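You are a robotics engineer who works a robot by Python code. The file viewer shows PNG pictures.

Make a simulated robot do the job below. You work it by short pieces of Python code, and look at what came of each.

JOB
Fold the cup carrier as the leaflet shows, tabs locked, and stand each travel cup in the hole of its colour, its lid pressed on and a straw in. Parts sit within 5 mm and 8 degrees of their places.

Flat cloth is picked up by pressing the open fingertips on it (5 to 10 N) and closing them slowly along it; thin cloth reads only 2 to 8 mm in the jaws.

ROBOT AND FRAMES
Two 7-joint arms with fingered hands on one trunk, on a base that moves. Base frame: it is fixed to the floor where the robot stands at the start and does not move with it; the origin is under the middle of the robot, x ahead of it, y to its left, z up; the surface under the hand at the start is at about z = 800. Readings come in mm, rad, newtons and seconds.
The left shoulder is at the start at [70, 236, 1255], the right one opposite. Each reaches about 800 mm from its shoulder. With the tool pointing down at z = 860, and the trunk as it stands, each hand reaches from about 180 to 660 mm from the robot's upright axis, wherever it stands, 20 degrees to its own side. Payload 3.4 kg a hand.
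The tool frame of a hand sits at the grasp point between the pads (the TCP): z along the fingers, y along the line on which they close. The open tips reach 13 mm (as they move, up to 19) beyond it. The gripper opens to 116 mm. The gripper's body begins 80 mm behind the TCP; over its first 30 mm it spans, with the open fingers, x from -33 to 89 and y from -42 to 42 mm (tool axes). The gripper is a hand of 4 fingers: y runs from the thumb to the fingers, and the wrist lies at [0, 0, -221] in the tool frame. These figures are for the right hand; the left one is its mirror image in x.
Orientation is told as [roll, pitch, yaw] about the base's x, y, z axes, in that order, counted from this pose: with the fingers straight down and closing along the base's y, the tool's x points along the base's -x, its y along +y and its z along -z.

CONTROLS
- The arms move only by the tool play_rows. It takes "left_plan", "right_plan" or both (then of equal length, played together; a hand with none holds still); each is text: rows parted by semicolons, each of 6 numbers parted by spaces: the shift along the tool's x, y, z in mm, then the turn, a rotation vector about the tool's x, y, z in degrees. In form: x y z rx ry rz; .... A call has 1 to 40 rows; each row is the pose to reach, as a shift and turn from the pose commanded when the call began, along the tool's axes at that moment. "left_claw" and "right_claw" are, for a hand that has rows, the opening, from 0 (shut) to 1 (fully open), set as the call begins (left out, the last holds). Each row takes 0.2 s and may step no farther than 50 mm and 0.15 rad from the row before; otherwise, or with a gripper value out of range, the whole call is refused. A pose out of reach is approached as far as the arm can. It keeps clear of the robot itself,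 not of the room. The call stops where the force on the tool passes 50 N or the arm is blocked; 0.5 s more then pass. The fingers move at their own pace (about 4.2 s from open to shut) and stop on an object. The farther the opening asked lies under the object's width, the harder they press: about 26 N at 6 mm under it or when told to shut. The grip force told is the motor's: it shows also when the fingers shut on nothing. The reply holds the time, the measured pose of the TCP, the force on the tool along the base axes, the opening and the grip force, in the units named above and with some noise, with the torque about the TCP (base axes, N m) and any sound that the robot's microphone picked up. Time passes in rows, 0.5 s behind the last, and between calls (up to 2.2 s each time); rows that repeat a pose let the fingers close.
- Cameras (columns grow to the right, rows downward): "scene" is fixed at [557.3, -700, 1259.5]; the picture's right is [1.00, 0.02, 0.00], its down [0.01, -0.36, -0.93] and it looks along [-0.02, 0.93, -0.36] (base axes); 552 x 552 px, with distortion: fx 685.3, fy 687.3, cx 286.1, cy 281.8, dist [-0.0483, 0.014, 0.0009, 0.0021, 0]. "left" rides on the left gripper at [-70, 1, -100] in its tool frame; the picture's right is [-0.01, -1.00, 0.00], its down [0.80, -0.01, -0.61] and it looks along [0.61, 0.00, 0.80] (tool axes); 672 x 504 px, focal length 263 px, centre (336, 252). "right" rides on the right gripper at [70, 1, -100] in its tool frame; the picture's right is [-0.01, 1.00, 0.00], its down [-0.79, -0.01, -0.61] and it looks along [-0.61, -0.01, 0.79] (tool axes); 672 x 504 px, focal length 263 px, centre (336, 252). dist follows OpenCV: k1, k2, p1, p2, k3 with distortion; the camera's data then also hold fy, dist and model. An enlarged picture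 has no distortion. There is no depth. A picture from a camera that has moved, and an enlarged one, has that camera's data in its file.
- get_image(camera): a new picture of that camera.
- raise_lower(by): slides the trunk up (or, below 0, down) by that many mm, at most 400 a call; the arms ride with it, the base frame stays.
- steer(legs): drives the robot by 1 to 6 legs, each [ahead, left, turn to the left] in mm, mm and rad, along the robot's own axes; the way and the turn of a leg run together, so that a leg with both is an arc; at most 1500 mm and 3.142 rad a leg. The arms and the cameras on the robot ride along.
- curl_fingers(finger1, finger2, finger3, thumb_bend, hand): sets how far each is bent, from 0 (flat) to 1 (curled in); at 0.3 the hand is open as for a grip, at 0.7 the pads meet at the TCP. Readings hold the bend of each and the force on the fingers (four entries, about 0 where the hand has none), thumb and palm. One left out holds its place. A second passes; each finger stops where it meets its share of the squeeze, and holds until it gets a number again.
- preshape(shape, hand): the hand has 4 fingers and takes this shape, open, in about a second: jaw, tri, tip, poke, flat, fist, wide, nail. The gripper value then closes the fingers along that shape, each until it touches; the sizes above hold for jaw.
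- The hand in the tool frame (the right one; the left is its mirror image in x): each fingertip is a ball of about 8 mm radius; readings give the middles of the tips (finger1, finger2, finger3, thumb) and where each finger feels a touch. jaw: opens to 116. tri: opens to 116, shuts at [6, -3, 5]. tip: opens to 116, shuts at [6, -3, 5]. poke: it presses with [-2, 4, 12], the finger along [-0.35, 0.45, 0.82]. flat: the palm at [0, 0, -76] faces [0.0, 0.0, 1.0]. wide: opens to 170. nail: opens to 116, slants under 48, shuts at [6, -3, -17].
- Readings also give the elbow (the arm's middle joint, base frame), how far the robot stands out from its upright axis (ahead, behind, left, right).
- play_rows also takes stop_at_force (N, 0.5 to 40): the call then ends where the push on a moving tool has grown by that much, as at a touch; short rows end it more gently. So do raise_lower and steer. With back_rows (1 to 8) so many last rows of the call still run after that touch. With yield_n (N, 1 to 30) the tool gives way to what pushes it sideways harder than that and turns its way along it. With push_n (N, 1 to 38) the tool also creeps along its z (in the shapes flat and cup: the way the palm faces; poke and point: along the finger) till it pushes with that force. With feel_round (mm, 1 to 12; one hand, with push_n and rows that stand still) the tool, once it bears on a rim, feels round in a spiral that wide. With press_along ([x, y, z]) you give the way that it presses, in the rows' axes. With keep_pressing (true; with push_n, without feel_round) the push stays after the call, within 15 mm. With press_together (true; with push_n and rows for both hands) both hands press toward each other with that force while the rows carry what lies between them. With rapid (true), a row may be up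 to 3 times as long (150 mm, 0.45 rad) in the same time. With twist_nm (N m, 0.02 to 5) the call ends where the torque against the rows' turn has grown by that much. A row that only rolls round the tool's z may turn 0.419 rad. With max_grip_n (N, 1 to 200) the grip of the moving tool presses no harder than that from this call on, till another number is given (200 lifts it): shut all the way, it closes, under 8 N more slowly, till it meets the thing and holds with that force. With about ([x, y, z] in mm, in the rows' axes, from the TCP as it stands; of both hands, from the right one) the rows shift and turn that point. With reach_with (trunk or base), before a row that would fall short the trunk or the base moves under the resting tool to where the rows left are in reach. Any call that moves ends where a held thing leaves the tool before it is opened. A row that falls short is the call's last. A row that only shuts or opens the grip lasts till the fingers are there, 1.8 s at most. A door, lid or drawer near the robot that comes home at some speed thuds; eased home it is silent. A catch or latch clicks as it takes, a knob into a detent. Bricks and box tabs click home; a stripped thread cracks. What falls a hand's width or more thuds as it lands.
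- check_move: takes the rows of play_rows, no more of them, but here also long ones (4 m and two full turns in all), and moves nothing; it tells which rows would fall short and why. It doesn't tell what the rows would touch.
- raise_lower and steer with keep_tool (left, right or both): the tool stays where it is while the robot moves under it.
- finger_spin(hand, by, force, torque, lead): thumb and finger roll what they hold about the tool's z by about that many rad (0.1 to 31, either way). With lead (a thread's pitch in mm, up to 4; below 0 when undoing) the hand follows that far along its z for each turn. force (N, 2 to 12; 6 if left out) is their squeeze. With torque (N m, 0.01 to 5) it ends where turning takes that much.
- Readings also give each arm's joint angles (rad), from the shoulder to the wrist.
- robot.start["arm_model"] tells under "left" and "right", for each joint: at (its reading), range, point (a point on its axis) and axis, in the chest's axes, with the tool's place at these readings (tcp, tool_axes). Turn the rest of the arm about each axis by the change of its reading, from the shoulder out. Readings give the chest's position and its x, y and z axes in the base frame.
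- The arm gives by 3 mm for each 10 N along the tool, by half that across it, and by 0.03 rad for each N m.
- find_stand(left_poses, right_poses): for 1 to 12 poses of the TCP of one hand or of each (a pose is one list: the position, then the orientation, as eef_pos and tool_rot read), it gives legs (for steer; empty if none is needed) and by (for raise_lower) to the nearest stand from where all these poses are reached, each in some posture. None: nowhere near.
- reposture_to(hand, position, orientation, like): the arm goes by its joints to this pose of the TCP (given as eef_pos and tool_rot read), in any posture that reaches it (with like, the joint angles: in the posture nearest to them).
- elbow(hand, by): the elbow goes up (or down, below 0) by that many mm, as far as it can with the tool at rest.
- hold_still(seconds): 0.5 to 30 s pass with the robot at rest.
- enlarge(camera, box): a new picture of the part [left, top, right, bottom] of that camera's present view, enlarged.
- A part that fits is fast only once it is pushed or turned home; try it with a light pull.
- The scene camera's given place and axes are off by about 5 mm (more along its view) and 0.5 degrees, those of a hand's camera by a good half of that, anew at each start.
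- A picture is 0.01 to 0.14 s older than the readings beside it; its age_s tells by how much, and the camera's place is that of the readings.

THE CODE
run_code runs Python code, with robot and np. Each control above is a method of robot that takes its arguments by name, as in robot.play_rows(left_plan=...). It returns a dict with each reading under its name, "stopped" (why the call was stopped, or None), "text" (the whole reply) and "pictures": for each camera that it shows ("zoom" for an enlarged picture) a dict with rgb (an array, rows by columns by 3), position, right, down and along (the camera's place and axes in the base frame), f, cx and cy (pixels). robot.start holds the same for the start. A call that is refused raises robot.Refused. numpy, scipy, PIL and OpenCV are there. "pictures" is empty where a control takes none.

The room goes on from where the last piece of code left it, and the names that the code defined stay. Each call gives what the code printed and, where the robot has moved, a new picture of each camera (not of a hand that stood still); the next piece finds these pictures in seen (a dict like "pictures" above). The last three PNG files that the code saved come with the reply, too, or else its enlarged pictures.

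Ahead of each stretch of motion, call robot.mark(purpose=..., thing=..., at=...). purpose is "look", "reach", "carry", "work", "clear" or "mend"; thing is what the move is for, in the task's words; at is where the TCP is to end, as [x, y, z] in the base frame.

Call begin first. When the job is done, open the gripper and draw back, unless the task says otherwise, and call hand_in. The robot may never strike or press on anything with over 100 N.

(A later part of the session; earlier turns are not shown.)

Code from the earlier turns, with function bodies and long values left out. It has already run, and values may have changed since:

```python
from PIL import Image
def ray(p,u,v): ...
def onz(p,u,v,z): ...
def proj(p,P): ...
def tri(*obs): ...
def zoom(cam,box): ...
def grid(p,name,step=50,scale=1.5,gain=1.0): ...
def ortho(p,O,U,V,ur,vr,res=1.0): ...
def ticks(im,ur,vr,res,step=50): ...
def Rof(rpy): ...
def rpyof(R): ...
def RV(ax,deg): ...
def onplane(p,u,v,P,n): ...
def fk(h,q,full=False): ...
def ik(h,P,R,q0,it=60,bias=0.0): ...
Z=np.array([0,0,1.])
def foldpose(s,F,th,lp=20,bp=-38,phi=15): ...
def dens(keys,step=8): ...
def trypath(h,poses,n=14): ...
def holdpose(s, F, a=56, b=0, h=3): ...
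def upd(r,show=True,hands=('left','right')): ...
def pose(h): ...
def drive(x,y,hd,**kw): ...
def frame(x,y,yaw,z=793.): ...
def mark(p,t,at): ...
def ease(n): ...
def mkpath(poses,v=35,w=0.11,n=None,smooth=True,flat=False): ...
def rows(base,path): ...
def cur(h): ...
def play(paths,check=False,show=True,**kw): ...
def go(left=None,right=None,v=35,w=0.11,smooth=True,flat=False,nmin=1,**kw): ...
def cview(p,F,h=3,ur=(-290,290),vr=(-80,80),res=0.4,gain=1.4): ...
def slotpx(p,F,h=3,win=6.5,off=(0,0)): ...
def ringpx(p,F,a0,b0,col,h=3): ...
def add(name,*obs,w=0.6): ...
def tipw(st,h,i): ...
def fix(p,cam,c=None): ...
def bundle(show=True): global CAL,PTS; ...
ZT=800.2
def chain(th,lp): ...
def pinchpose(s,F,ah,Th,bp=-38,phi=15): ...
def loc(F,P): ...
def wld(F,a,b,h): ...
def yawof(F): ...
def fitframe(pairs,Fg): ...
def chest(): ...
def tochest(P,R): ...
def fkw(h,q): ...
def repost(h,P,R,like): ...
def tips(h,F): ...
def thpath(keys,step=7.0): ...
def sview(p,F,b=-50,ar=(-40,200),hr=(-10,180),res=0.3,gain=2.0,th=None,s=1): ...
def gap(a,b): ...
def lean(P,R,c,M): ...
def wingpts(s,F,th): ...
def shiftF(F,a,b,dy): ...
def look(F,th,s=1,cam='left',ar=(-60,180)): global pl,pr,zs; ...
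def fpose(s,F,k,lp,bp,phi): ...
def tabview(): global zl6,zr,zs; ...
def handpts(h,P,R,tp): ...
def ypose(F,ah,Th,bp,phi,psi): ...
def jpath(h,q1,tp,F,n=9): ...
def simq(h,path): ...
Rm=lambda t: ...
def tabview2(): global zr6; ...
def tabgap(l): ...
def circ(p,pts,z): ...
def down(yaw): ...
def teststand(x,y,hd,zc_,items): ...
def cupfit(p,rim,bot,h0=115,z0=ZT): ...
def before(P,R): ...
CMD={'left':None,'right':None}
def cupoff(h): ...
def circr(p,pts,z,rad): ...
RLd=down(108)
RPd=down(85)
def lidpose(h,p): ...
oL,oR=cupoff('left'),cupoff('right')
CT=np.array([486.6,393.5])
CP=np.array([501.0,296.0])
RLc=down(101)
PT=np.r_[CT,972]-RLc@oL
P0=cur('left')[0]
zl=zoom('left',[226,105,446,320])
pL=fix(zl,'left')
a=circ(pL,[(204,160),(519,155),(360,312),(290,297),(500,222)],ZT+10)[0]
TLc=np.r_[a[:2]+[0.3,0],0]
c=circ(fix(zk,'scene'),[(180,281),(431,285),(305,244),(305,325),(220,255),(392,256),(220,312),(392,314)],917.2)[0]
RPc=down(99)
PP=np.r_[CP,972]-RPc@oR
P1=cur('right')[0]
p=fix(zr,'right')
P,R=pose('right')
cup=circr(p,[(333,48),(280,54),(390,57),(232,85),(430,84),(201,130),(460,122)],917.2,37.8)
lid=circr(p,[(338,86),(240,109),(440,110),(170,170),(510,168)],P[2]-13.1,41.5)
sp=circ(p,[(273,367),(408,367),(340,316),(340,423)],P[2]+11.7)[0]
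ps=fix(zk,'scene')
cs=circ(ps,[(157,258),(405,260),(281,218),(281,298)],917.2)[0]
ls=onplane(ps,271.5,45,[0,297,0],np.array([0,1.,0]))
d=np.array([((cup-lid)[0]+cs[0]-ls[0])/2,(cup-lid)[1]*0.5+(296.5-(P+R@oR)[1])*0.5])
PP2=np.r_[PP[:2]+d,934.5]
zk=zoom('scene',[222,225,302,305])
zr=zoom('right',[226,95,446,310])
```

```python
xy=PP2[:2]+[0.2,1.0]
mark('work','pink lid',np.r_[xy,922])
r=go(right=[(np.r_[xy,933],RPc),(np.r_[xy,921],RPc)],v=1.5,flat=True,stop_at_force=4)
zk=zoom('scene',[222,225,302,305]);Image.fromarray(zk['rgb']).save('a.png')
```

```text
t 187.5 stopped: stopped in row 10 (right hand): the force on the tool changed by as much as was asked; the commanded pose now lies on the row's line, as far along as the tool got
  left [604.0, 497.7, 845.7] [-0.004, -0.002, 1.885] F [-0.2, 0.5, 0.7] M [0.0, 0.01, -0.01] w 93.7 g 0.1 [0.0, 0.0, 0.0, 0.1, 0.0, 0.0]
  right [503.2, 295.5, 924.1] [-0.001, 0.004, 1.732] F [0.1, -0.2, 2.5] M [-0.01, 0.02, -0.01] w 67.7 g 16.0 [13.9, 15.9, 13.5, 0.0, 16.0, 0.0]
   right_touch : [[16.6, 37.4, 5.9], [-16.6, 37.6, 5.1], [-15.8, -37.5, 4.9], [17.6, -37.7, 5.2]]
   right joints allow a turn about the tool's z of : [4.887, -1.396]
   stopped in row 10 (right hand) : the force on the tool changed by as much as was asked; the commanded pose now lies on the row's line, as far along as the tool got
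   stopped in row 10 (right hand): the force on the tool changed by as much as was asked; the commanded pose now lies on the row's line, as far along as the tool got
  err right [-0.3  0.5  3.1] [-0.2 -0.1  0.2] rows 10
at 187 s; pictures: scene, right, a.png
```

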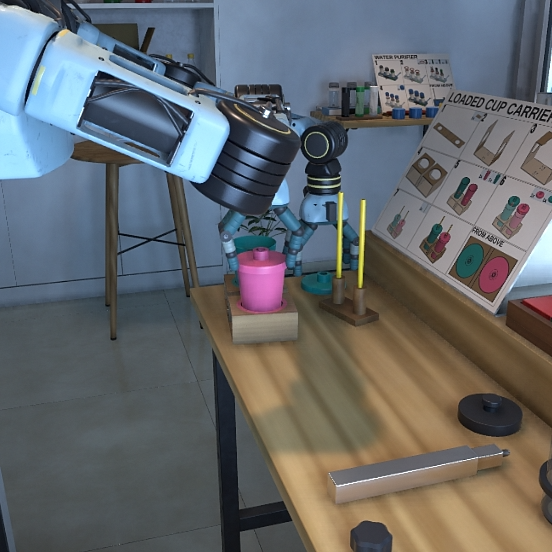

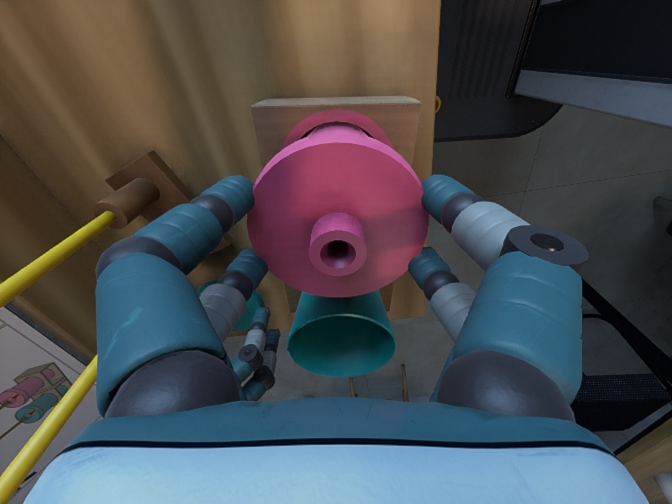

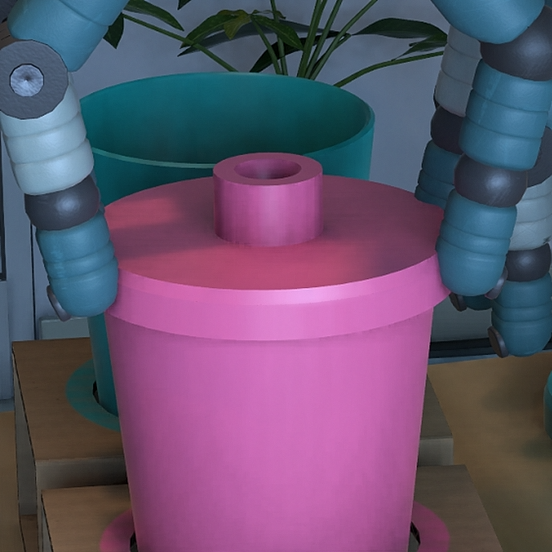

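```python
P,R=pose('right');CMD['right']=(P,R)
r=go(right=[(P-Z*8,R)],v=1.2,flat=True,max_grip_n=26)
print(r['right_fingertips'])
zk=zoom('scene',[222,225,302,305]);Image.fromarray(zk['rgb']).save('a.png')
```

```text
t 189.5 stopped: None
  left [603.0, 496.2, 845.2] [-0.004, -0.002, 1.885] F [0.8, -0.2, 0.0] M [0.02, 0.0, 0.0] w 93.7 g 0.0 [0.1, 0.0, 0.0, 0.0, 0.0, 0.0]
  right [502.3, 295.2, 922.5] [0.001, 0.0, 1.731] F [-0.2, -1.9, 17.9] M [0.0, 0.09, 0.02] w 66.1 g 26.2 [25.2, 26.8, 23.6, 0.1, 27.5, 0.0]
   right_touch : [[15.9, 38.3, 5.8], [-16.3, 37.9, 4.8], [-15.8, -36.2, 5.1], [18.0, -37.9, 2.9]]
   right joints allow a turn about the tool's z of : [5.061, -1.396]
   heard : snap
   heard: snap
  err right [-0.9 -0.3  6.4] [ 0.2  0.1 -0.1] rows 7
[[18.6, 42.0, 4.8], [-18.6, 43.1, 5.2], [-18.7, -40.8, 5.1], [18.8, -41.2, 4.3]]
at 190 s; pictures: scene, a.png
```

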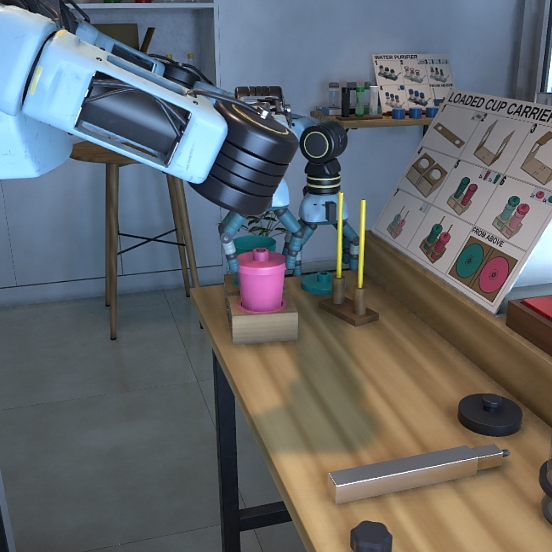

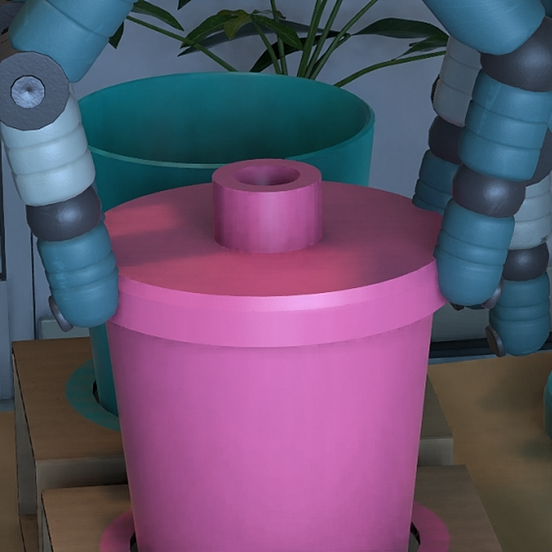

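```python
zk0=zoom('scene',[222,235,312,325])
Pc=cur('right')[0]
r=go(right=[(np.r_[Pc[:2],926.8],R)],v=3,max_grip_n=16)
zk=zoom('scene',[222,235,312,325]);zl=zoom('left',[0,215,200,504])
Image.fromarray(np.hstack([zk0['rgb'],zk['rgb']])).save('a.png')
z1=zoom('scene',[222,300,252,345]);Image.fromarray(z1['rgb']).save('b.png')
r=upd(robot.hold_still(seconds=0.8),hands=['right'])
```

```text
t 191.0 stopped: None
  left [603.9, 496.5, 844.6] [-0.004, -0.002, 1.885] F [0.2, -0.2, 0.1] M [-0.01, 0.02, -0.01] w 93.7 g 0.1 [0.1, 0.0, 0.0, 0.1, 0.0, 0.1]
  right [503.7, 296.0, 926.7] [-0.001, 0.005, 1.729] F [0.3, 0.5, -0.8] M [0.02, 0.01, -0.04] w 67.0 g 15.9 [15.7, 16.7, 15.4, 0.0, 17.3, 0.1]
   right_touch : [[15.4, 38.0, 4.6], [-17.2, 38.1, 5.0], [-16.1, -36.7, 4.7], [17.4, -37.1, 5.8]]
   right joints allow a turn about the tool's z of : [4.887, -1.396]
   chest axes: [[0.9772, 0.2124, -0.0031], [-0.2124, 0.9772, -0.0011], [0.0028, 0.0017, 1.0]]
  err right [ 0.5  0.5 -0.1] [-0.1 -0.  -0.2] rows 4
t 191.8 stopped: None
  right [503.7, 296.0, 926.7] [-0.001, 0.005, 1.729] F [0.0, -0.7, 0.1] M [0.05, 0.01, -0.01] w 67.9 g 15.7 [15.0, 15.8, 15.6, 0.0, 15.8, 0.0]
   left_mean force : [0.06, -0.48, 0.03]
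   right_mean force : [0.23, 0.23, -0.63]
   right_touch : [[16.1, 37.8, 5.2], [-16.8, 37.9, 4.6], [-16.6, -37.3, 4.8], [17.5, -37.3, 5.8]]
   chest axes: [[0.9772, 0.2124, -0.0031], [-0.2124, 0.9772, -0.0011], [0.0028, 0.0017, 1.0]]
at 192 s; pictures: scene, right, a.png, b.png
```

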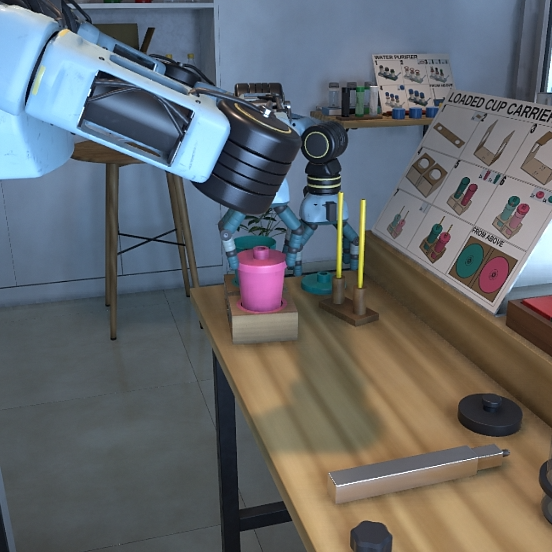

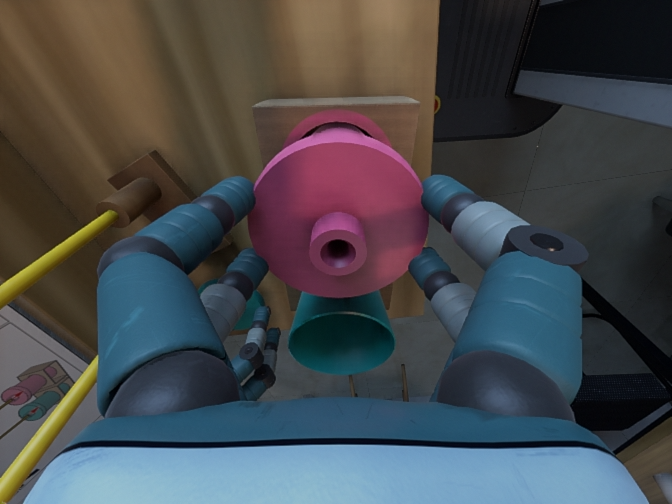

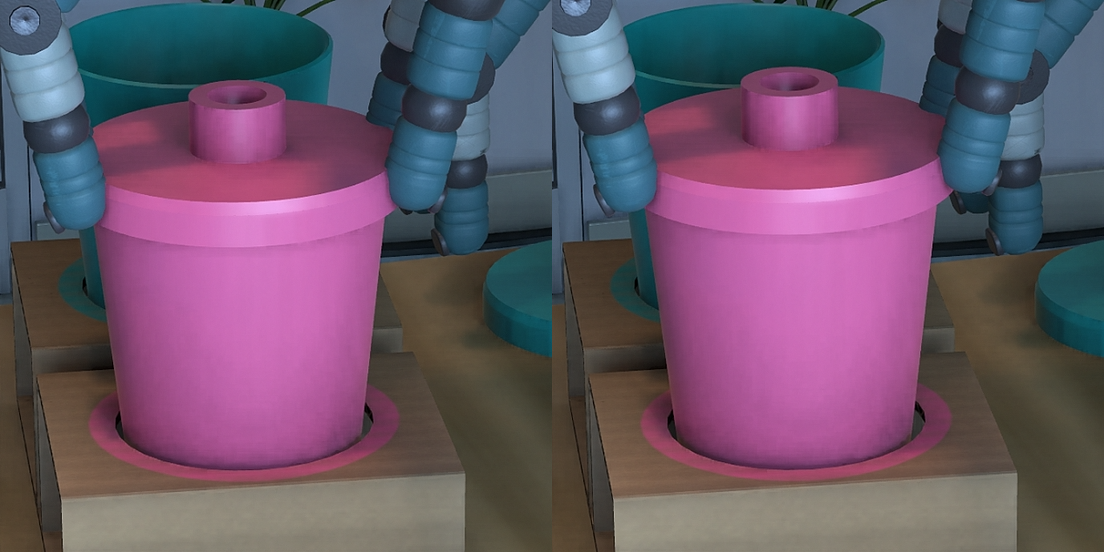

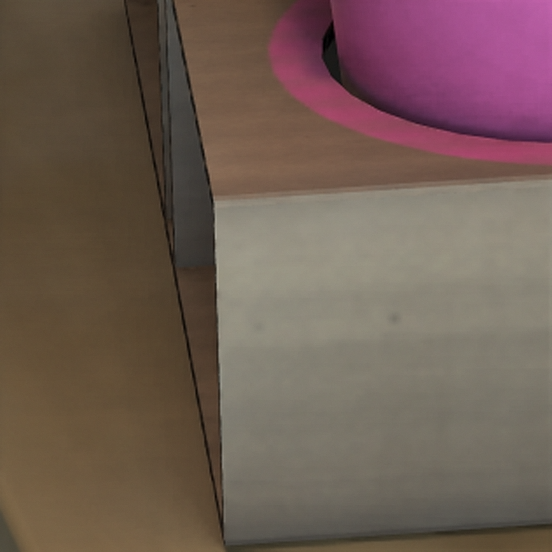

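```python
Pc=cur('right')[0]
r=go(right=[(np.r_[Pc[:2]+[0,0.3],922.6],R)],v=2,show=False);print(r['right_eef_pos'],r['right_ft_force'])
Pc=cur('right')[0]
mark('clear','pink lid',[570,0,1030])
r=play({'right':[cur('right')]*2},right_claw=0.8,show=False);print(r['right_width'])
eL=pose('left')[0]-cur('left')[0]
r=go(right=[(Pc+Z*45,R),(np.array([520,230,1005.]),R),(np.array([570,0,1030.]),down(70))],left=[(TLc+Z*817-eL*[.7,.7,0],RLd)],v=28)
mark('mend','teal lid',TLc+Z*811)
P=cur('left')[0]
r=go(left=[(P-Z*9,RLd)],v=1.2,flat=True,stop_at_force=2.5)
print(r['left_fingertips'])
zk=zoom('scene',[205,210,325,330]);Image.fromarray(zk['rgb']).save('a.png')
```

```text
[502.6, 297.2, 924.3] [0.6, 0.9, 3.2]
94.7
t 197.6 stopped: None
  left [601.7, 496.7, 816.8] [-0.004, -0.002, 1.885] F [-0.2, 0.1, -1.0] M [0.01, 0.02, 0.05] w 93.7 g 0.0 [0.1, 0.0, 0.1, 0.1, 0.1, 0.1]
  right [569.2, -2.3, 1029.1] [0.003, -0.007, 1.218] F [0.7, 0.0, -0.4] M [0.03, 0.03, 0.02] w 93.8 g 0.1 [0.1, 0.1, 0.1, 0.0, 0.0, 0.1]
   left joints allow a turn about the tool's z of : [0.524, -6.283]
   right joints allow a turn about the tool's z of : [4.538, -1.396]
   chest axes: [[0.9772, 0.2124, -0.0026], [-0.2124, 0.9772, 0.0003], [0.0026, 0.0003, 1.0]]
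  err left [-1.9  0.9 -0.2] [ 0.2 -0.2  0. ] rows 13
  err right [-0.8 -2.3 -0.9] [ 0.4  0.  -0.2] rows 13
t 199.6 stopped: stopped in row 8 (left hand): the force on the tool changed by as much as was asked; the commanded pose now lies on the row's line, as far along as the tool got
  left [603.4, 495.7, 812.8] [-0.002, -0.002, 1.885] F [0.1, -0.7, -0.1] M [-0.02, 0.0, -0.01] w 91.7 g 0.1 [0.0, 0.2, 0.0, 0.1, 0.0, 0.0]
  right [570.3, -2.3, 1027.5] [0.001, -0.007, 1.218] F [0.2, 0.3, -0.1] M [-0.02, 0.0, 0.02] w 93.8 g 0.0 [0.1, 0.0, 0.1, 0.1, 0.0, 0.0]
   left joints allow a turn about the tool's z of : [0.524, -6.283]
   stopped in row 8 (left hand) : the force on the tool changed by as much as was asked; the commanded pose now lies on the row's line, as far along as the tool got
   stopped in row 8 (left hand): the force on the tool changed by as much as was asked; the commanded pose now lies on the row's line, as far along as the tool got
  err left [-0.2 -0.1  4.8] [ 0.1 -0.1  0. ] rows 8
[[-19.3, 55.1, 4.8], [18.8, 54.6, 4.8], [18.9, -54.0, 4.4], [-18.3, -54.4, 4.2]]
at 200 s; pictures: scene, right, left, a.png
```

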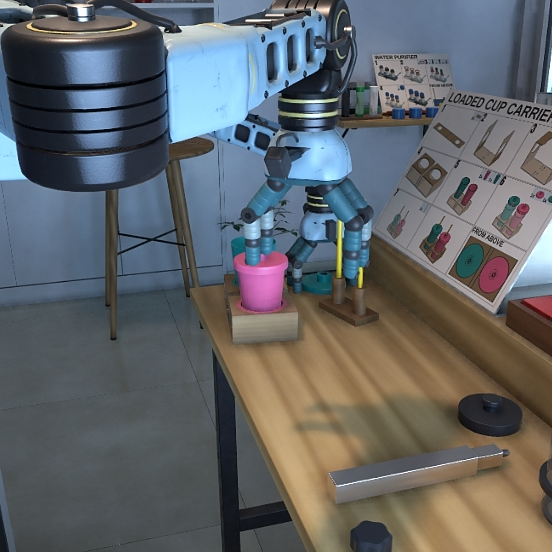

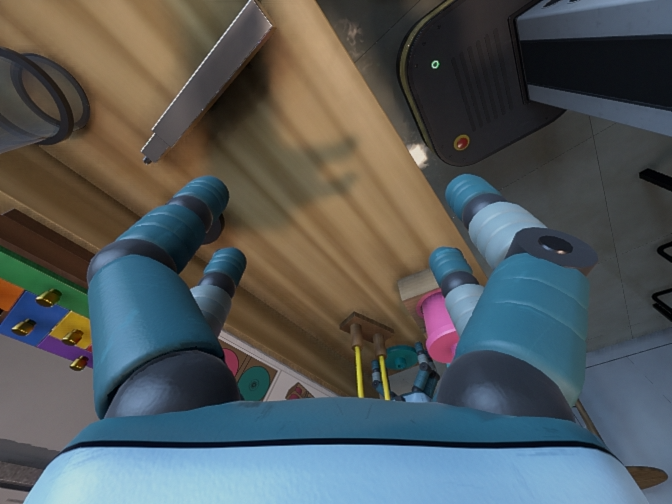

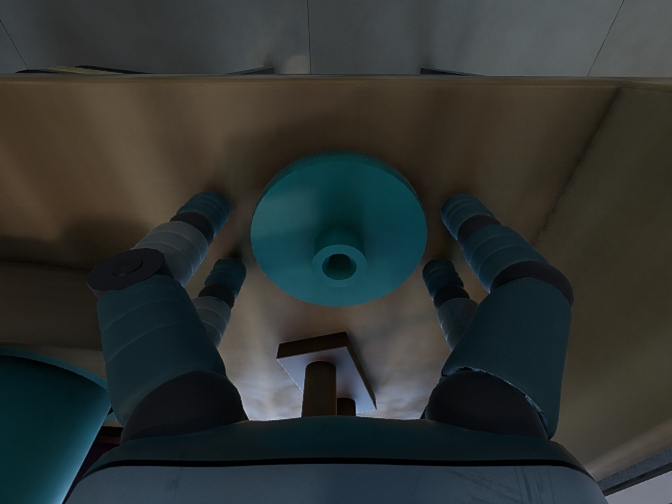

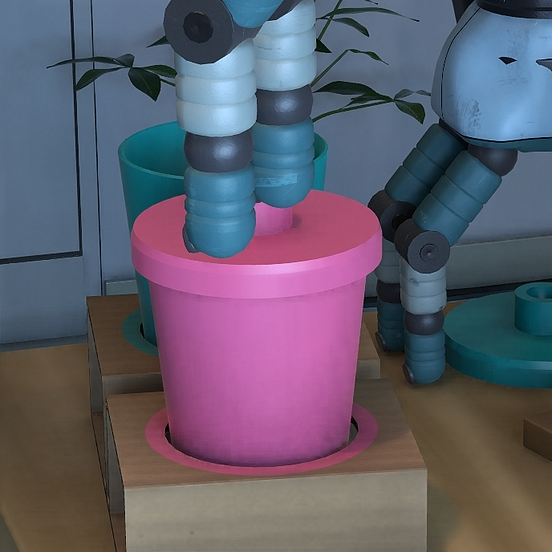

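```python
P,R=pose('left');CMD['left']=(P,R)
tg=(P-R[:,1]*1.8-Z*1.5,RLd)
r=play({'left':[(P-R[:,1]*1.8,RLd),tg,tg,tg]},left_claw=0.45,max_grip_n=10)
print(r['left_fingertips'])
r=upd(robot.hold_still(seconds=0.5),hands=['left']);print(r['left_fingertips'])
zk=zoom('scene',[282,250,352,310]);Image.fromarray(zk['rgb']).save('a.png')
```

```text
t 200.8 stopped: None
  left [605.7, 496.4, 811.6] [-0.002, -0.002, 1.887] F [0.1, -0.1, 3.2] M [-0.04, 0.02, -0.01] w 67.0 g 10.3 [9.8, 9.3, 7.7, 0.0, 10.2, 0.0]
  right [570.1, -2.7, 1027.5] [0.001, -0.007, 1.218] F [0.5, -0.4, -0.3] M [0.01, 0.01, 0.02] w 93.8 g 0.1 [0.1, 0.0, 0.0, 0.0, 0.0, 0.1]
   left_mean force : [-0.24, -0.39, 3.99]
   left_touch : [[-17.2, 41.2, 5.7], [17.4, 39.8, 4.8], [17.9, -38.8, 7.5], [-17.9, -35.5, 4.3]]
   right_mean force : [-0.28, 0.04, 0.13]
   left joints allow a turn about the tool's z of : [0.524, -6.283]
   chest axes: [[0.9772, 0.2124, -0.0021], [-0.2124, 0.9772, 0.0006], [0.0022, -0.0001, 1.0]]
  err left [0.6 0.1 0.3] [ 0.1 -0.1  0.1] rows 4
[[-18.9, 44.1, 4.6], [18.6, 43.6, 3.9], [18.9, -42.6, 5.0], [-18.7, -41.1, 4.7]]
t 201.3 stopped: None
  left [605.6, 496.5, 811.6] [-0.002, -0.002, 1.887] F [0.0, 1.7, 4.7] M [0.0, 0.04, 0.04] w 67.0 g 9.8 [9.9, 9.3, 7.8, 0.0, 10.0, 0.0]
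   left_mean force : [-0.34, -0.44, 4.16]
   left_touch : [[-17.0, 41.3, 5.7], [17.6, 40.6, 4.8], [16.4, -37.8, 7.2], [-16.5, -36.0, 4.6]]
   right_mean force : [0.17, -0.22, 0.19]
   chest axes: [[0.9772, 0.2124, -0.0021], [-0.2124, 0.9772, 0.0006], [0.0022, -0.0001, 1.0]]
[[-18.9, 44.1, 4.6], [18.6, 43.6, 3.9], [18.9, -42.6, 5.0], [-18.7, -41.1, 4.7]]
at 201 s; pictures: scene, left, a.png
```

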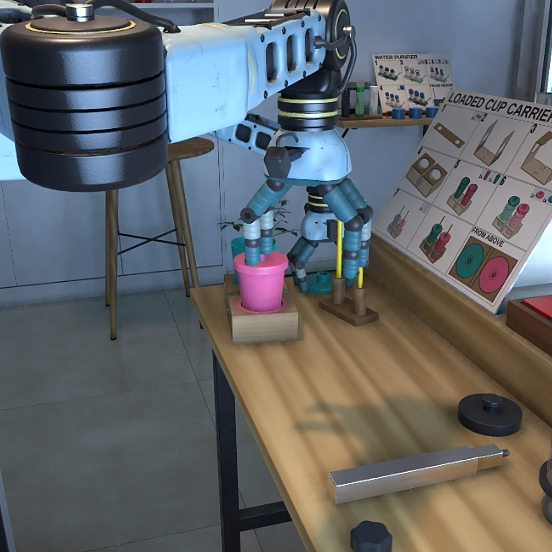

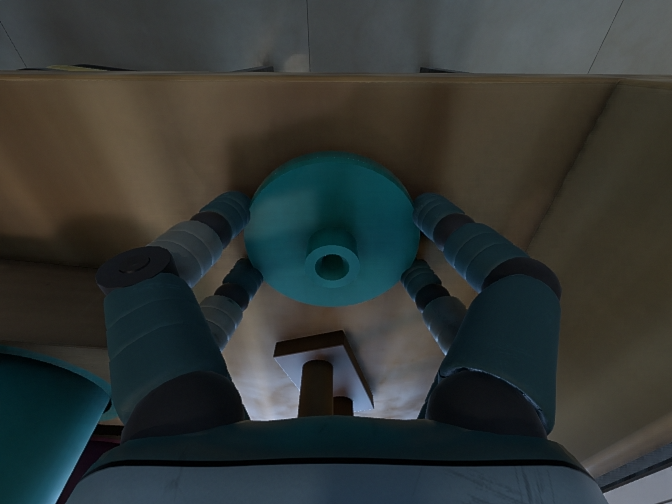

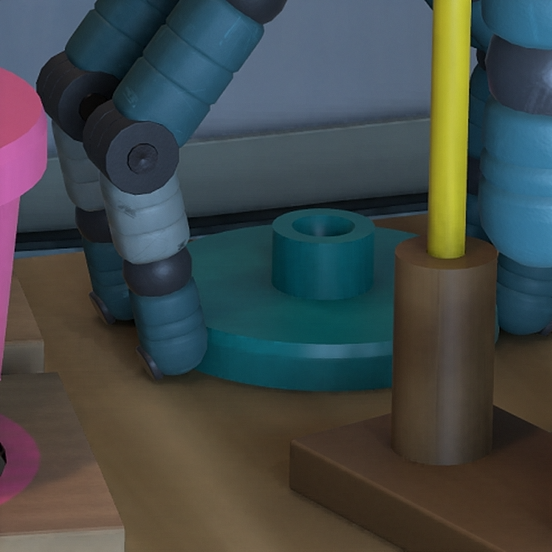

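```python
P0=cur('left')[0]
mark('carry','teal lid',np.r_[CT,922])
r=go(left=[(P0+Z*13,RLd)],v=3)
print(r['left_fingertips'])
zk=zoom('scene',[282,245,352,305]);Image.fromarray(zk['rgb']).save('a.png')
```

```text
t 202.7 stopped: None
  left [605.8, 495.0, 823.7] [-0.004, -0.002, 1.885] F [-0.3, 0.5, 0.4] M [0.05, 0.04, -0.01] w 67.0 g 10.0 [8.4, 8.7, 6.7, 0.0, 10.2, 0.0]
  right [570.3, -2.3, 1027.6] [0.001, -0.007, 1.218] F [0.2, 0.4, 0.7] M [-0.01, 0.0, 0.03] w 93.8 g 0.1 [0.0, 0.0, 0.0, 0.1, 0.0, 0.1]
   left_touch : [[-16.9, 39.3, 3.9], [16.9, 38.6, 4.1], [15.5, -34.9, 4.8], [-16.9, -35.9, 5.9]]
   left joints allow a turn about the tool's z of : [0.524, -6.283]
   chest axes: [[0.9772, 0.2124, -0.0027], [-0.2124, 0.9772, 0.0002], [0.0027, 0.0004, 1.0]]
  err left [ 0.7 -1.3 -0.6] [ 0.2 -0.2  0. ] rows 5
[[-18.9, 44.1, 4.6], [18.6, 43.6, 3.9], [18.9, -42.6, 5.0], [-18.7, -41.1, 4.7]]
at 203 s; pictures: scene, left, a.png
```

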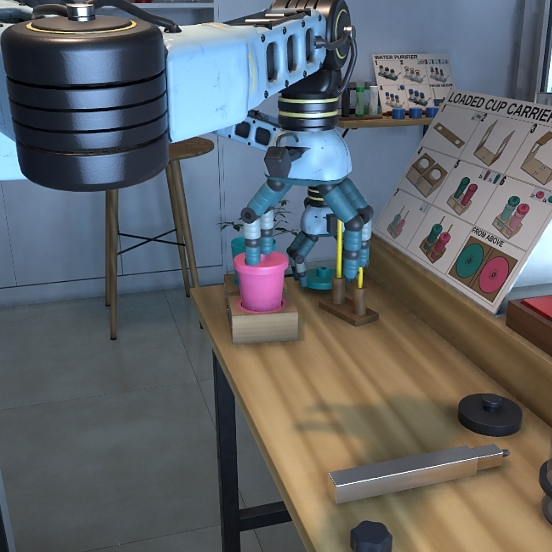

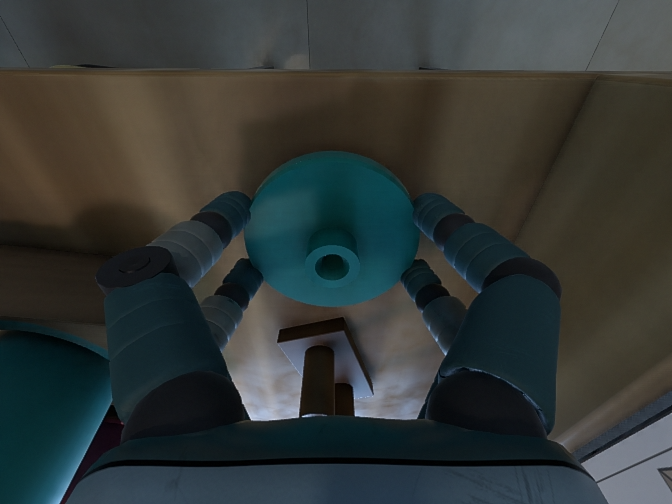

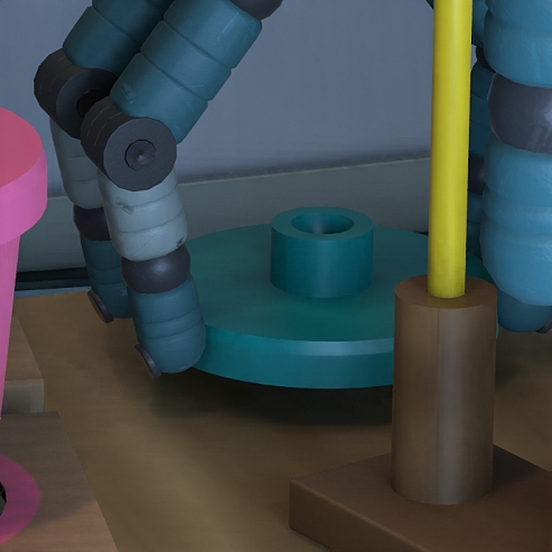

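```python
oL=cupoff('left');print(oL);CT=np.array([485.6,393.6]);PT=np.r_[CT,970]-RLc@oL
P0=cur('left')[0]
mark('carry','teal lid',np.r_[CT,922])
r=go(left=[(P0+[-6,-2,105],RLd),(np.array([548,450,976.]),down(104)),(PT,RLc)],right=[(np.array([670,-130,1060.]),down(60))],v=20)
zk=zoom('scene',[200,200,310,310]);zl=zoom('left',[226,105,446,320])
Image.fromarray(zk['rgb']).save('a.png');Image.fromarray(np.clip(zl['rgb']*1.7,0,255).astype(np.uint8)).save('b.png')
```

```text
[0.5 1.  0. ]
t 206.6 stopped: None
  left [485.3, 393.9, 968.3] [0.001, 0.001, 1.762] F [0.8, 0.5, -0.7] M [0.0, 0.01, -0.02] w 67.1 g 9.7 [8.5, 8.8, 6.7, 0.0, 10.0, 0.0]
  right [669.2, -132.0, 1059.2] [0.007, -0.008, 1.048] F [0.5, 0.0, 0.0] M [-0.01, -0.02, 0.01] w 93.8 g 0.1 [0.1, 0.1, 0.0, 0.0, 0.0, 0.1]
   left_touch : [[-17.8, 39.2, 3.9], [17.3, 39.6, 5.5], [15.7, -37.0, 5.1], [-16.3, -36.1, 5.1]]
   left joints allow a turn about the tool's z of : [1.047, -5.061]
   right joints allow a turn about the tool's z of : [4.887, -1.047]
   chest axes: [[0.9772, 0.2124, -0.0024], [-0.2124, 0.9772, 0.0006], [0.0025, -0.0001, 1.0]]
  err left [-1.2 -0.4 -1.7] [-0.1  0.  -0. ] rows 14
  err right [-0.8 -2.  -0.8] [0.6 0.1 0. ] rows 14
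at 207 s; pictures: scene, right, left, a.png, b.png
```

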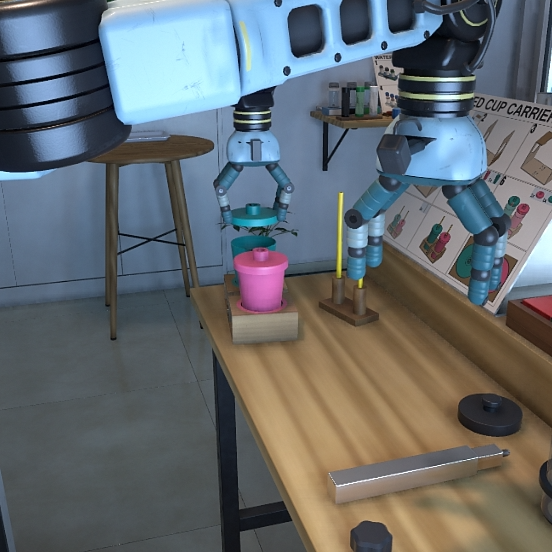

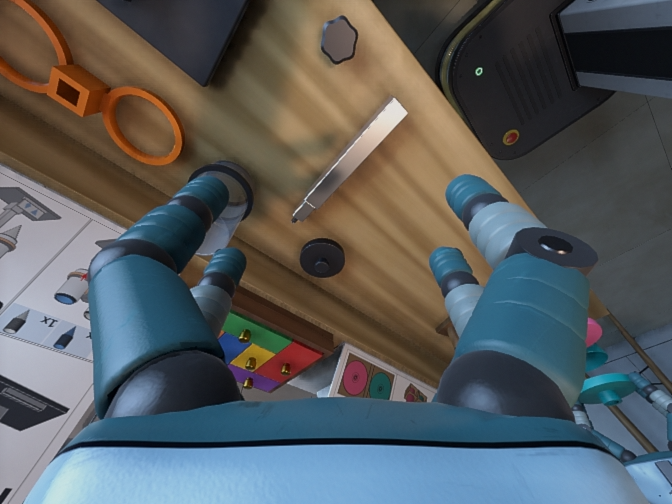

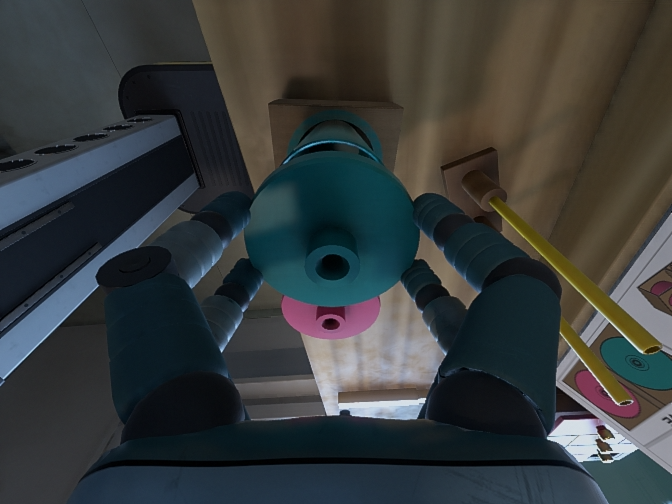

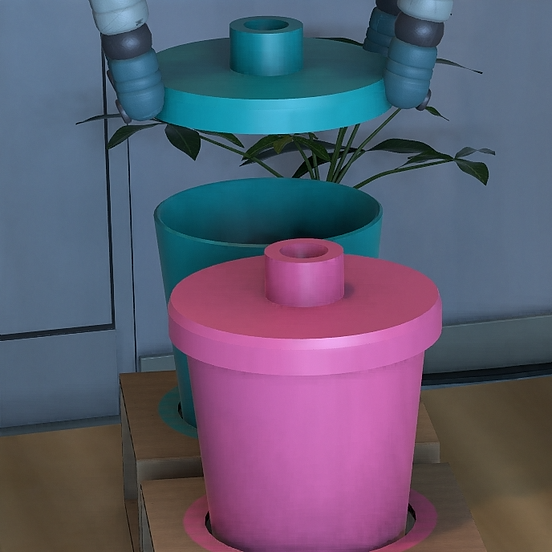

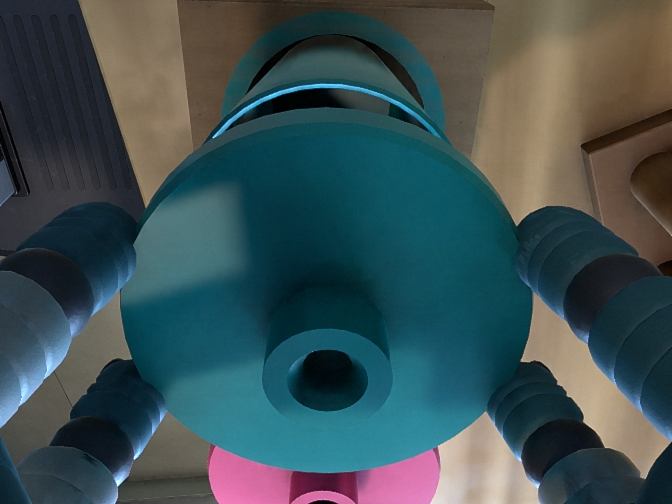

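```python
S15=dict(seen)
p=fix(zl,'left');P,R=pose('left')
cup=circr(p,[(327,77),(275,85),(380,85),(235,110),(420,108),(212,135),(443,133)],917.2,37.8)
lid=circr(p,[(327,107),(240,125),(415,125),(170,178),(485,178)],P[2]-12.2,41.5)
sp=circ(p,[(262,379),(393,379),(327,329),(327,430)],P[2]+12.6)[0]
print(cup,lid,sp,P+R@oL)
ps=fix(zk,'scene')
cs=circ(ps,[(154,212),(383,213),(268,178),(250,248),(190,237),(350,237)],917.2)[0];ls=onplane(ps,266.5,24,[0,394,0],np.array([0,1.,0]));print(cs,ls)
d=np.array([((cup-lid)[0]+cs[0]-ls[0])/2,(cup-lid)[1]*0.5+(393.6-(P+R@oL)[1])*0.5]);print(d)
zs_=zoom('left',[470,180,672,420]);add_later=(zs_,)
assert np.abs(d).max()<4
xy=PT[:2]+d
r=go(left=[(np.r_[xy,934],RLc)],v=7)
e=pose('left')[0][:2]-(P[:2]+d);print('drift',e);xy=xy-0.7*e
mark('work','teal lid',np.r_[xy,921])
r=go(left=[(np.r_[xy,932.5],RLc),(np.r_[xy,919],RLc)],v=1.5,flat=True,stop_at_force=4)
zk=zoom('scene',[212,215,302,305]);Image.fromarray(zk['rgb']).save('a.png');Image.fromarray(zs_['rgb']).save('b.png')
```

```text
[482.6 392.3] [482.8 393. ] [482.8 392.8  12. ] [484.4 393.2 968.3]
[485.5 393.5  38. ] [485.5 394.  980.9]
[-0.1 -0.1]
t 208.4 stopped: None
  left [486.5, 395.5, 932.4] [-0.005, 0.0, 1.761] F [0.3, 0.5, 0.6] M [0.02, -0.02, -0.04] w 67.1 g 9.6 [8.6, 8.8, 6.9, 0.1, 10.0, 0.1]
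  right [669.4, -131.5, 1059.5] [0.006, -0.006, 1.049] F [0.5, 0.3, 0.0] M [0.02, 0.01, 0.03] w 93.8 g 0.1 [0.0, 0.0, 0.0, 0.0, 0.1, 0.1]
   left_touch : [[-16.9, 39.0, 3.8], [17.7, 38.9, 4.6], [15.7, -37.0, 4.9], [-17.6, -36.0, 5.2]]
   left joints allow a turn about the tool's z of : [1.047, -5.236]
   chest axes: [[0.9772, 0.2124, -0.0024], [-0.2124, 0.9772, 0.0006], [0.0024, -0.0001, 1.0]]
  err left [ 0.1  1.3 -1.6] [ 0.1 -0.3 -0.1] rows 6
drift [1.3 1.7]
t 210.9 stopped: stopped in row 10 (left hand): the force on the tool changed by as much as was asked; the commanded pose now lies on the row's line, as far along as the tool got
  left [485.2, 394.1, 923.5] [-0.005, 0.002, 1.761] F [0.7, -0.3, 1.8] M [-0.02, -0.03, -0.02] w 67.0 g 9.8 [8.5, 8.9, 7.2, 0.1, 10.4, 0.0]
  right [669.6, -131.7, 1059.2] [0.008, -0.009, 1.048] F [0.1, -0.1, -0.2] M [-0.02, 0.0, -0.01] w 93.8 g 0.0 [0.0, 0.1, 0.0, 0.0, 0.0, 0.0]
   left_touch : [[-17.8, 39.4, 3.9], [16.1, 38.7, 3.9], [16.2, -37.6, 5.0], [-17.2, -35.5, 5.1]]
   left joints allow a turn about the tool's z of : [1.047, -5.236]
   stopped in row 10 (left hand) : the force on the tool changed by as much as was asked; the commanded pose now lies on the row's line, as far along as the tool got
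   stopped in row 10 (left hand): the force on the tool changed by as much as was asked; the commanded pose now lies on the row's line, as far along as the tool got
  err left [-0.3  1.1  4.5] [-0.1 -0.3 -0.1] rows 11
at 211 s; pictures: scene, left, a.png, b.png
```

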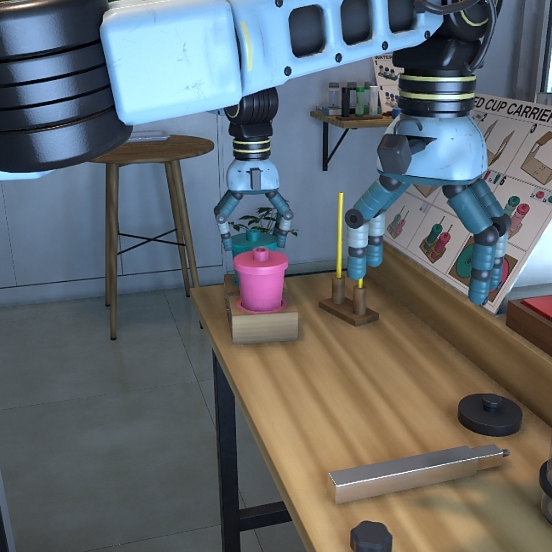

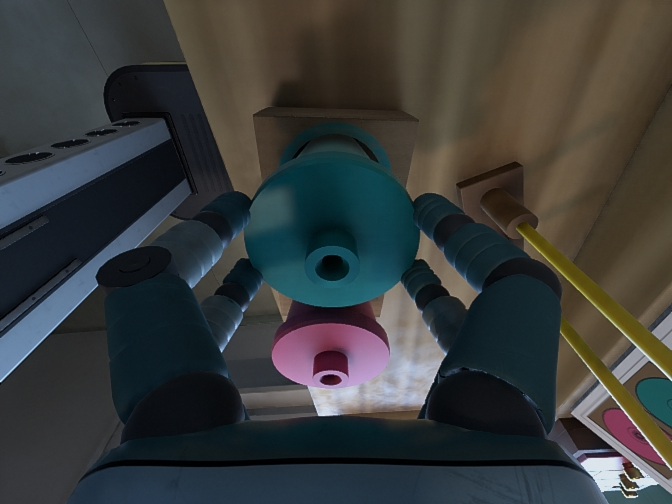

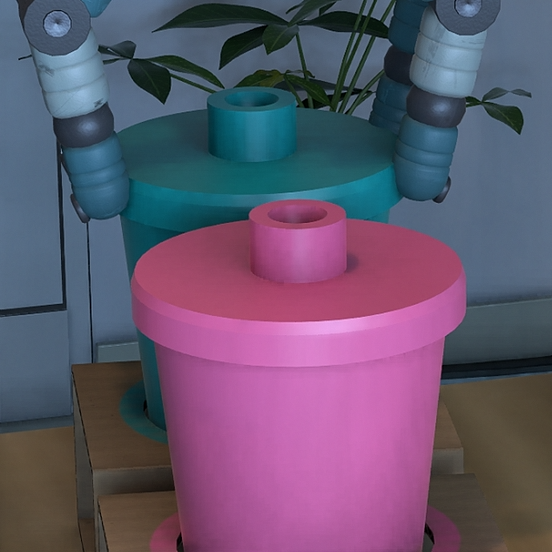

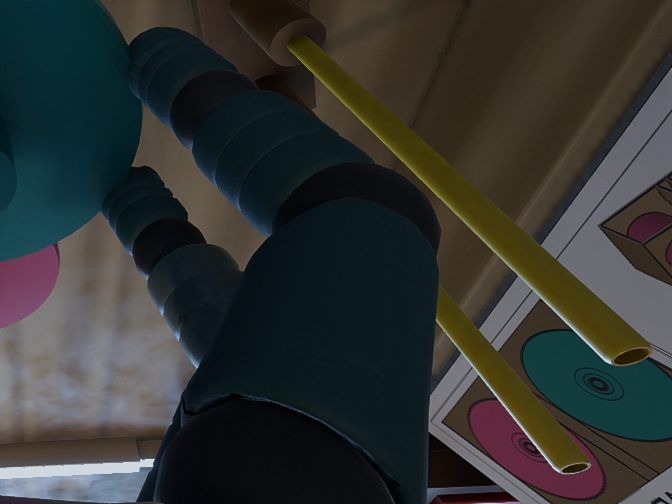

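```python
P,R=pose('left');CMD['left']=(P,R)
r=go(left=[(P-Z*8.5,R)],v=1.2,flat=True,max_grip_n=24)
zk0=zoom('scene',[212,215,302,305]);zl0=zoom('left',[226,90,446,255])
if r.get('heard'):
    r=go(left=[(P+Z*3,R)],v=3,max_grip_n=14)
    r=upd(robot.hold_still(seconds=0.6),hands=['left'])
zk=zoom('scene',[212,215,302,305]);zl=zoom('left',[226,90,446,255])
Image.fromarray(np.hstack([zk0['rgb'],zk['rgb']])).save('a.png');Image.fromarray(np.clip(np.hstack([zl0['rgb'],zl['rgb']])*1.8,0,255).astype(np.uint8)).save('b.png')
```

```text
t 213.2 stopped: None
  left [485.9, 394.1, 921.9] [-0.005, 0.002, 1.759] F [-1.3, 0.6, 16.1] M [-0.03, 0.11, -0.03] w 65.6 g 23.9 [23.3, 23.2, 20.0, 0.1, 24.8, 0.0]
  right [668.7, -132.3, 1059.4] [0.006, -0.007, 1.05] F [-0.1, -0.2, 0.9] M [0.0, 0.0, -0.05] w 93.8 g 0.1 [0.1, 0.1, 0.0, 0.0, 0.0, 0.1]
   left_touch : [[-17.3, 39.2, 4.7], [17.6, 38.7, 5.3], [16.9, -36.1, 3.3], [-18.2, -36.1, 4.5]]
   left joints allow a turn about the tool's z of : [1.047, -5.236]
   heard : snap
   heard: snap
  err left [0.7 0.  6.9] [ 0.  -0.  -0.1] rows 8
t 214.7 stopped: None
  left [485.0, 394.6, 926.3] [-0.005, 0.0, 1.761] F [0.1, 0.0, 0.1] M [0.01, -0.01, -0.01] w 67.0 g 13.9 [13.6, 13.9, 12.7, 0.0, 15.2, 0.1]
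  right [669.6, -131.5, 1059.7] [0.006, -0.007, 1.048] F [0.5, -0.2, 0.1] M [0.0, -0.02, 0.0] w 93.8 g 0.1 [0.0, 0.1, 0.0, 0.1, 0.0, 0.1]
   left_touch : [[-17.0, 39.4, 4.7], [16.3, 38.7, 4.8], [16.1, -37.1, 5.3], [-17.5, -35.5, 5.2]]
   left joints allow a turn about the tool's z of : [1.047, -5.236]
   chest axes: [[0.9772, 0.2124, -0.0025], [-0.2124, 0.9772, 0.0006], [0.0026, 0.0, 1.0]]
  err left [-0.2  0.5 -0.2] [ 0.1  0.  -0. ] rows 4
t 215.2 stopped: None
  left [485.0, 394.5, 926.3] [-0.005, 0.002, 1.761] F [0.1, -0.3, -0.4] M [0.02, -0.01, 0.01] w 67.0 g 13.9 [13.6, 13.7, 12.5, 0.1, 14.6, 0.0]
   left_mean force : [0.24, -0.32, -0.58]
   left_touch : [[-17.2, 38.9, 5.9], [17.6, 39.8, 4.8], [16.9, -35.8, 4.5], [-16.7, -35.9, 5.3]]
   right_mean force : [0.1, -0.08, -0.03]
   chest axes: [[0.9772, 0.2124, -0.0025], [-0.2124, 0.9772, 0.0006], [0.0025, 0.0, 1.0]]
at 215 s; pictures: scene, a.png, b.png
```

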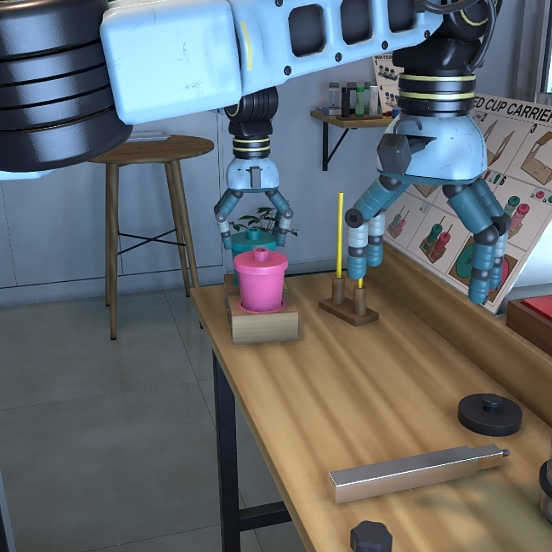

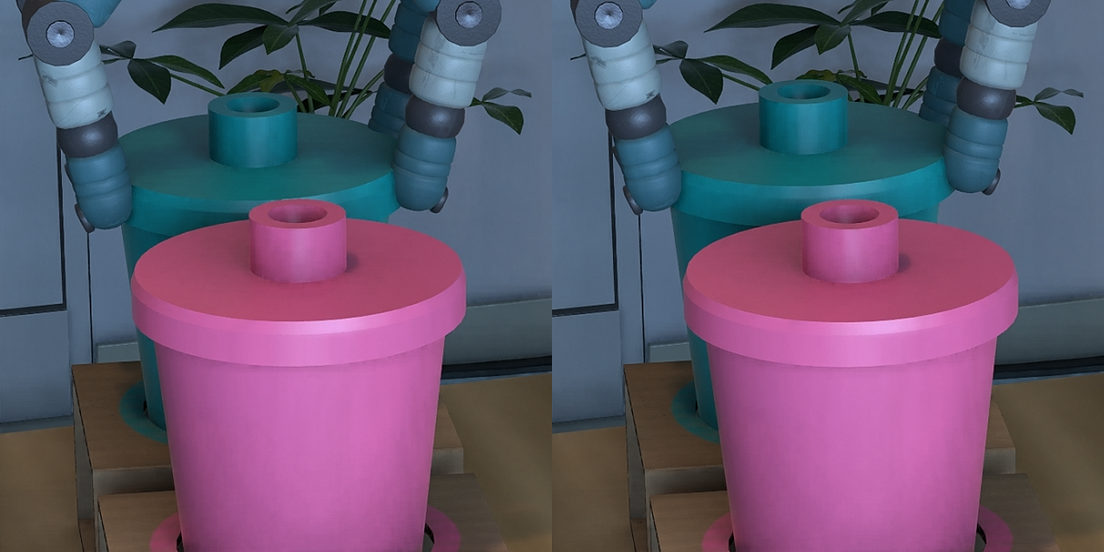

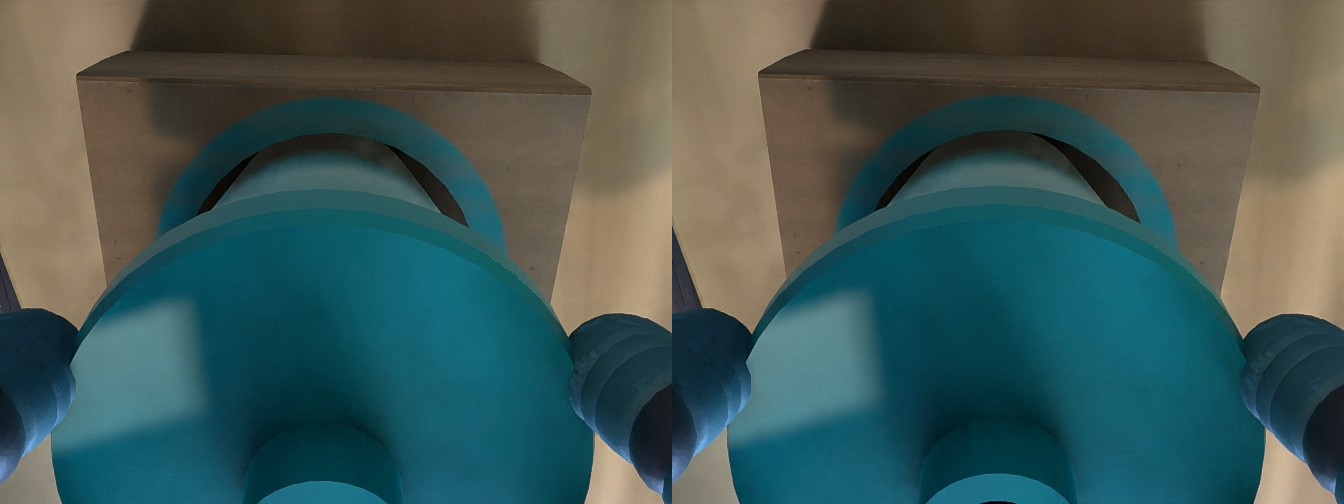

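```python
Pc,R=cur('left')
r=go(left=[(np.r_[Pc[:2]+[0.9,-0.2],922.6],R)],v=2,show=False);print(r['left_eef_pos'],r['left_ft_force'])
Pc=cur('left')[0]
mark('clear','teal lid',Pc+Z*60)
r=play({'left':[cur('left')]*2},left_claw=0.78,show=False);print(r['left_width'])
s1=PTS['straw1'].copy();s2=PTS['straw2'].copy();RS=down(125.4)
mark('reach','straw',np.r_[s1[:2],992])
r=go(left=[(Pc+Z*45,R),(np.array([530,394,1030.]),down(112)),(np.r_[s1[:2],1045]-RS@[-6,-3,0],RS)],v=22)
r=upd(robot.preshape(shape='tri',hand='left'),hands=['left']);print(r['left_fingertips'],r['left_bend'])
```

```text
[486.4, 393.5, 922.8] [-1.0, 0.3, 1.2]
92.0
t 220.5 stopped: None
  left [629.9, 383.9, 1045.4] [0.006, -0.004, 2.192] F [-0.8, -0.5, -0.7] M [-0.02, 0.0, 0.0] w 91.6 g 0.0 [0.1, 0.0, 0.0, 0.0, 0.0, 0.0]
  right [669.5, -131.9, 1059.4] [0.006, -0.007, 1.048] F [0.2, 0.2, -0.3] M [-0.01, -0.01, -0.01] w 93.8 g 0.1 [0.0, 0.0, 0.0, 0.0, 0.1, 0.0]
   left joints allow a turn about the tool's z of : [1.047, -4.887]
   chest axes: [[0.9772, 0.2124, -0.0029], [-0.2124, 0.9772, 0.001], [0.003, -0.0003, 1.0]]
  err left [ 1.3 -1.7  0.4] [-0.   0.4  0.2] rows 11
t 221.4 stopped: None
  left [630.1, 385.9, 1047.4] [0.004, -0.004, 2.192] F [-0.7, 0.1, 0.4] M [-0.02, -0.04, -0.01] w 115.5 g 0.1 [0.0, 0.0, 0.0, 0.0, 0.0, 0.1]
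   chest axes: [[0.9772, 0.2124, -0.0029], [-0.2124, 0.9772, 0.0009], [0.003, -0.0003, 1.0]]
[[-18.3, 65.6, 4.7], [19.4, 65.7, 5.1], [18.9, -66.8, 4.5], [-19.1, -66.1, 5.7]] [0.3, 0.3, 0.3, 0.3]
at 221 s; pictures: scene, left
```

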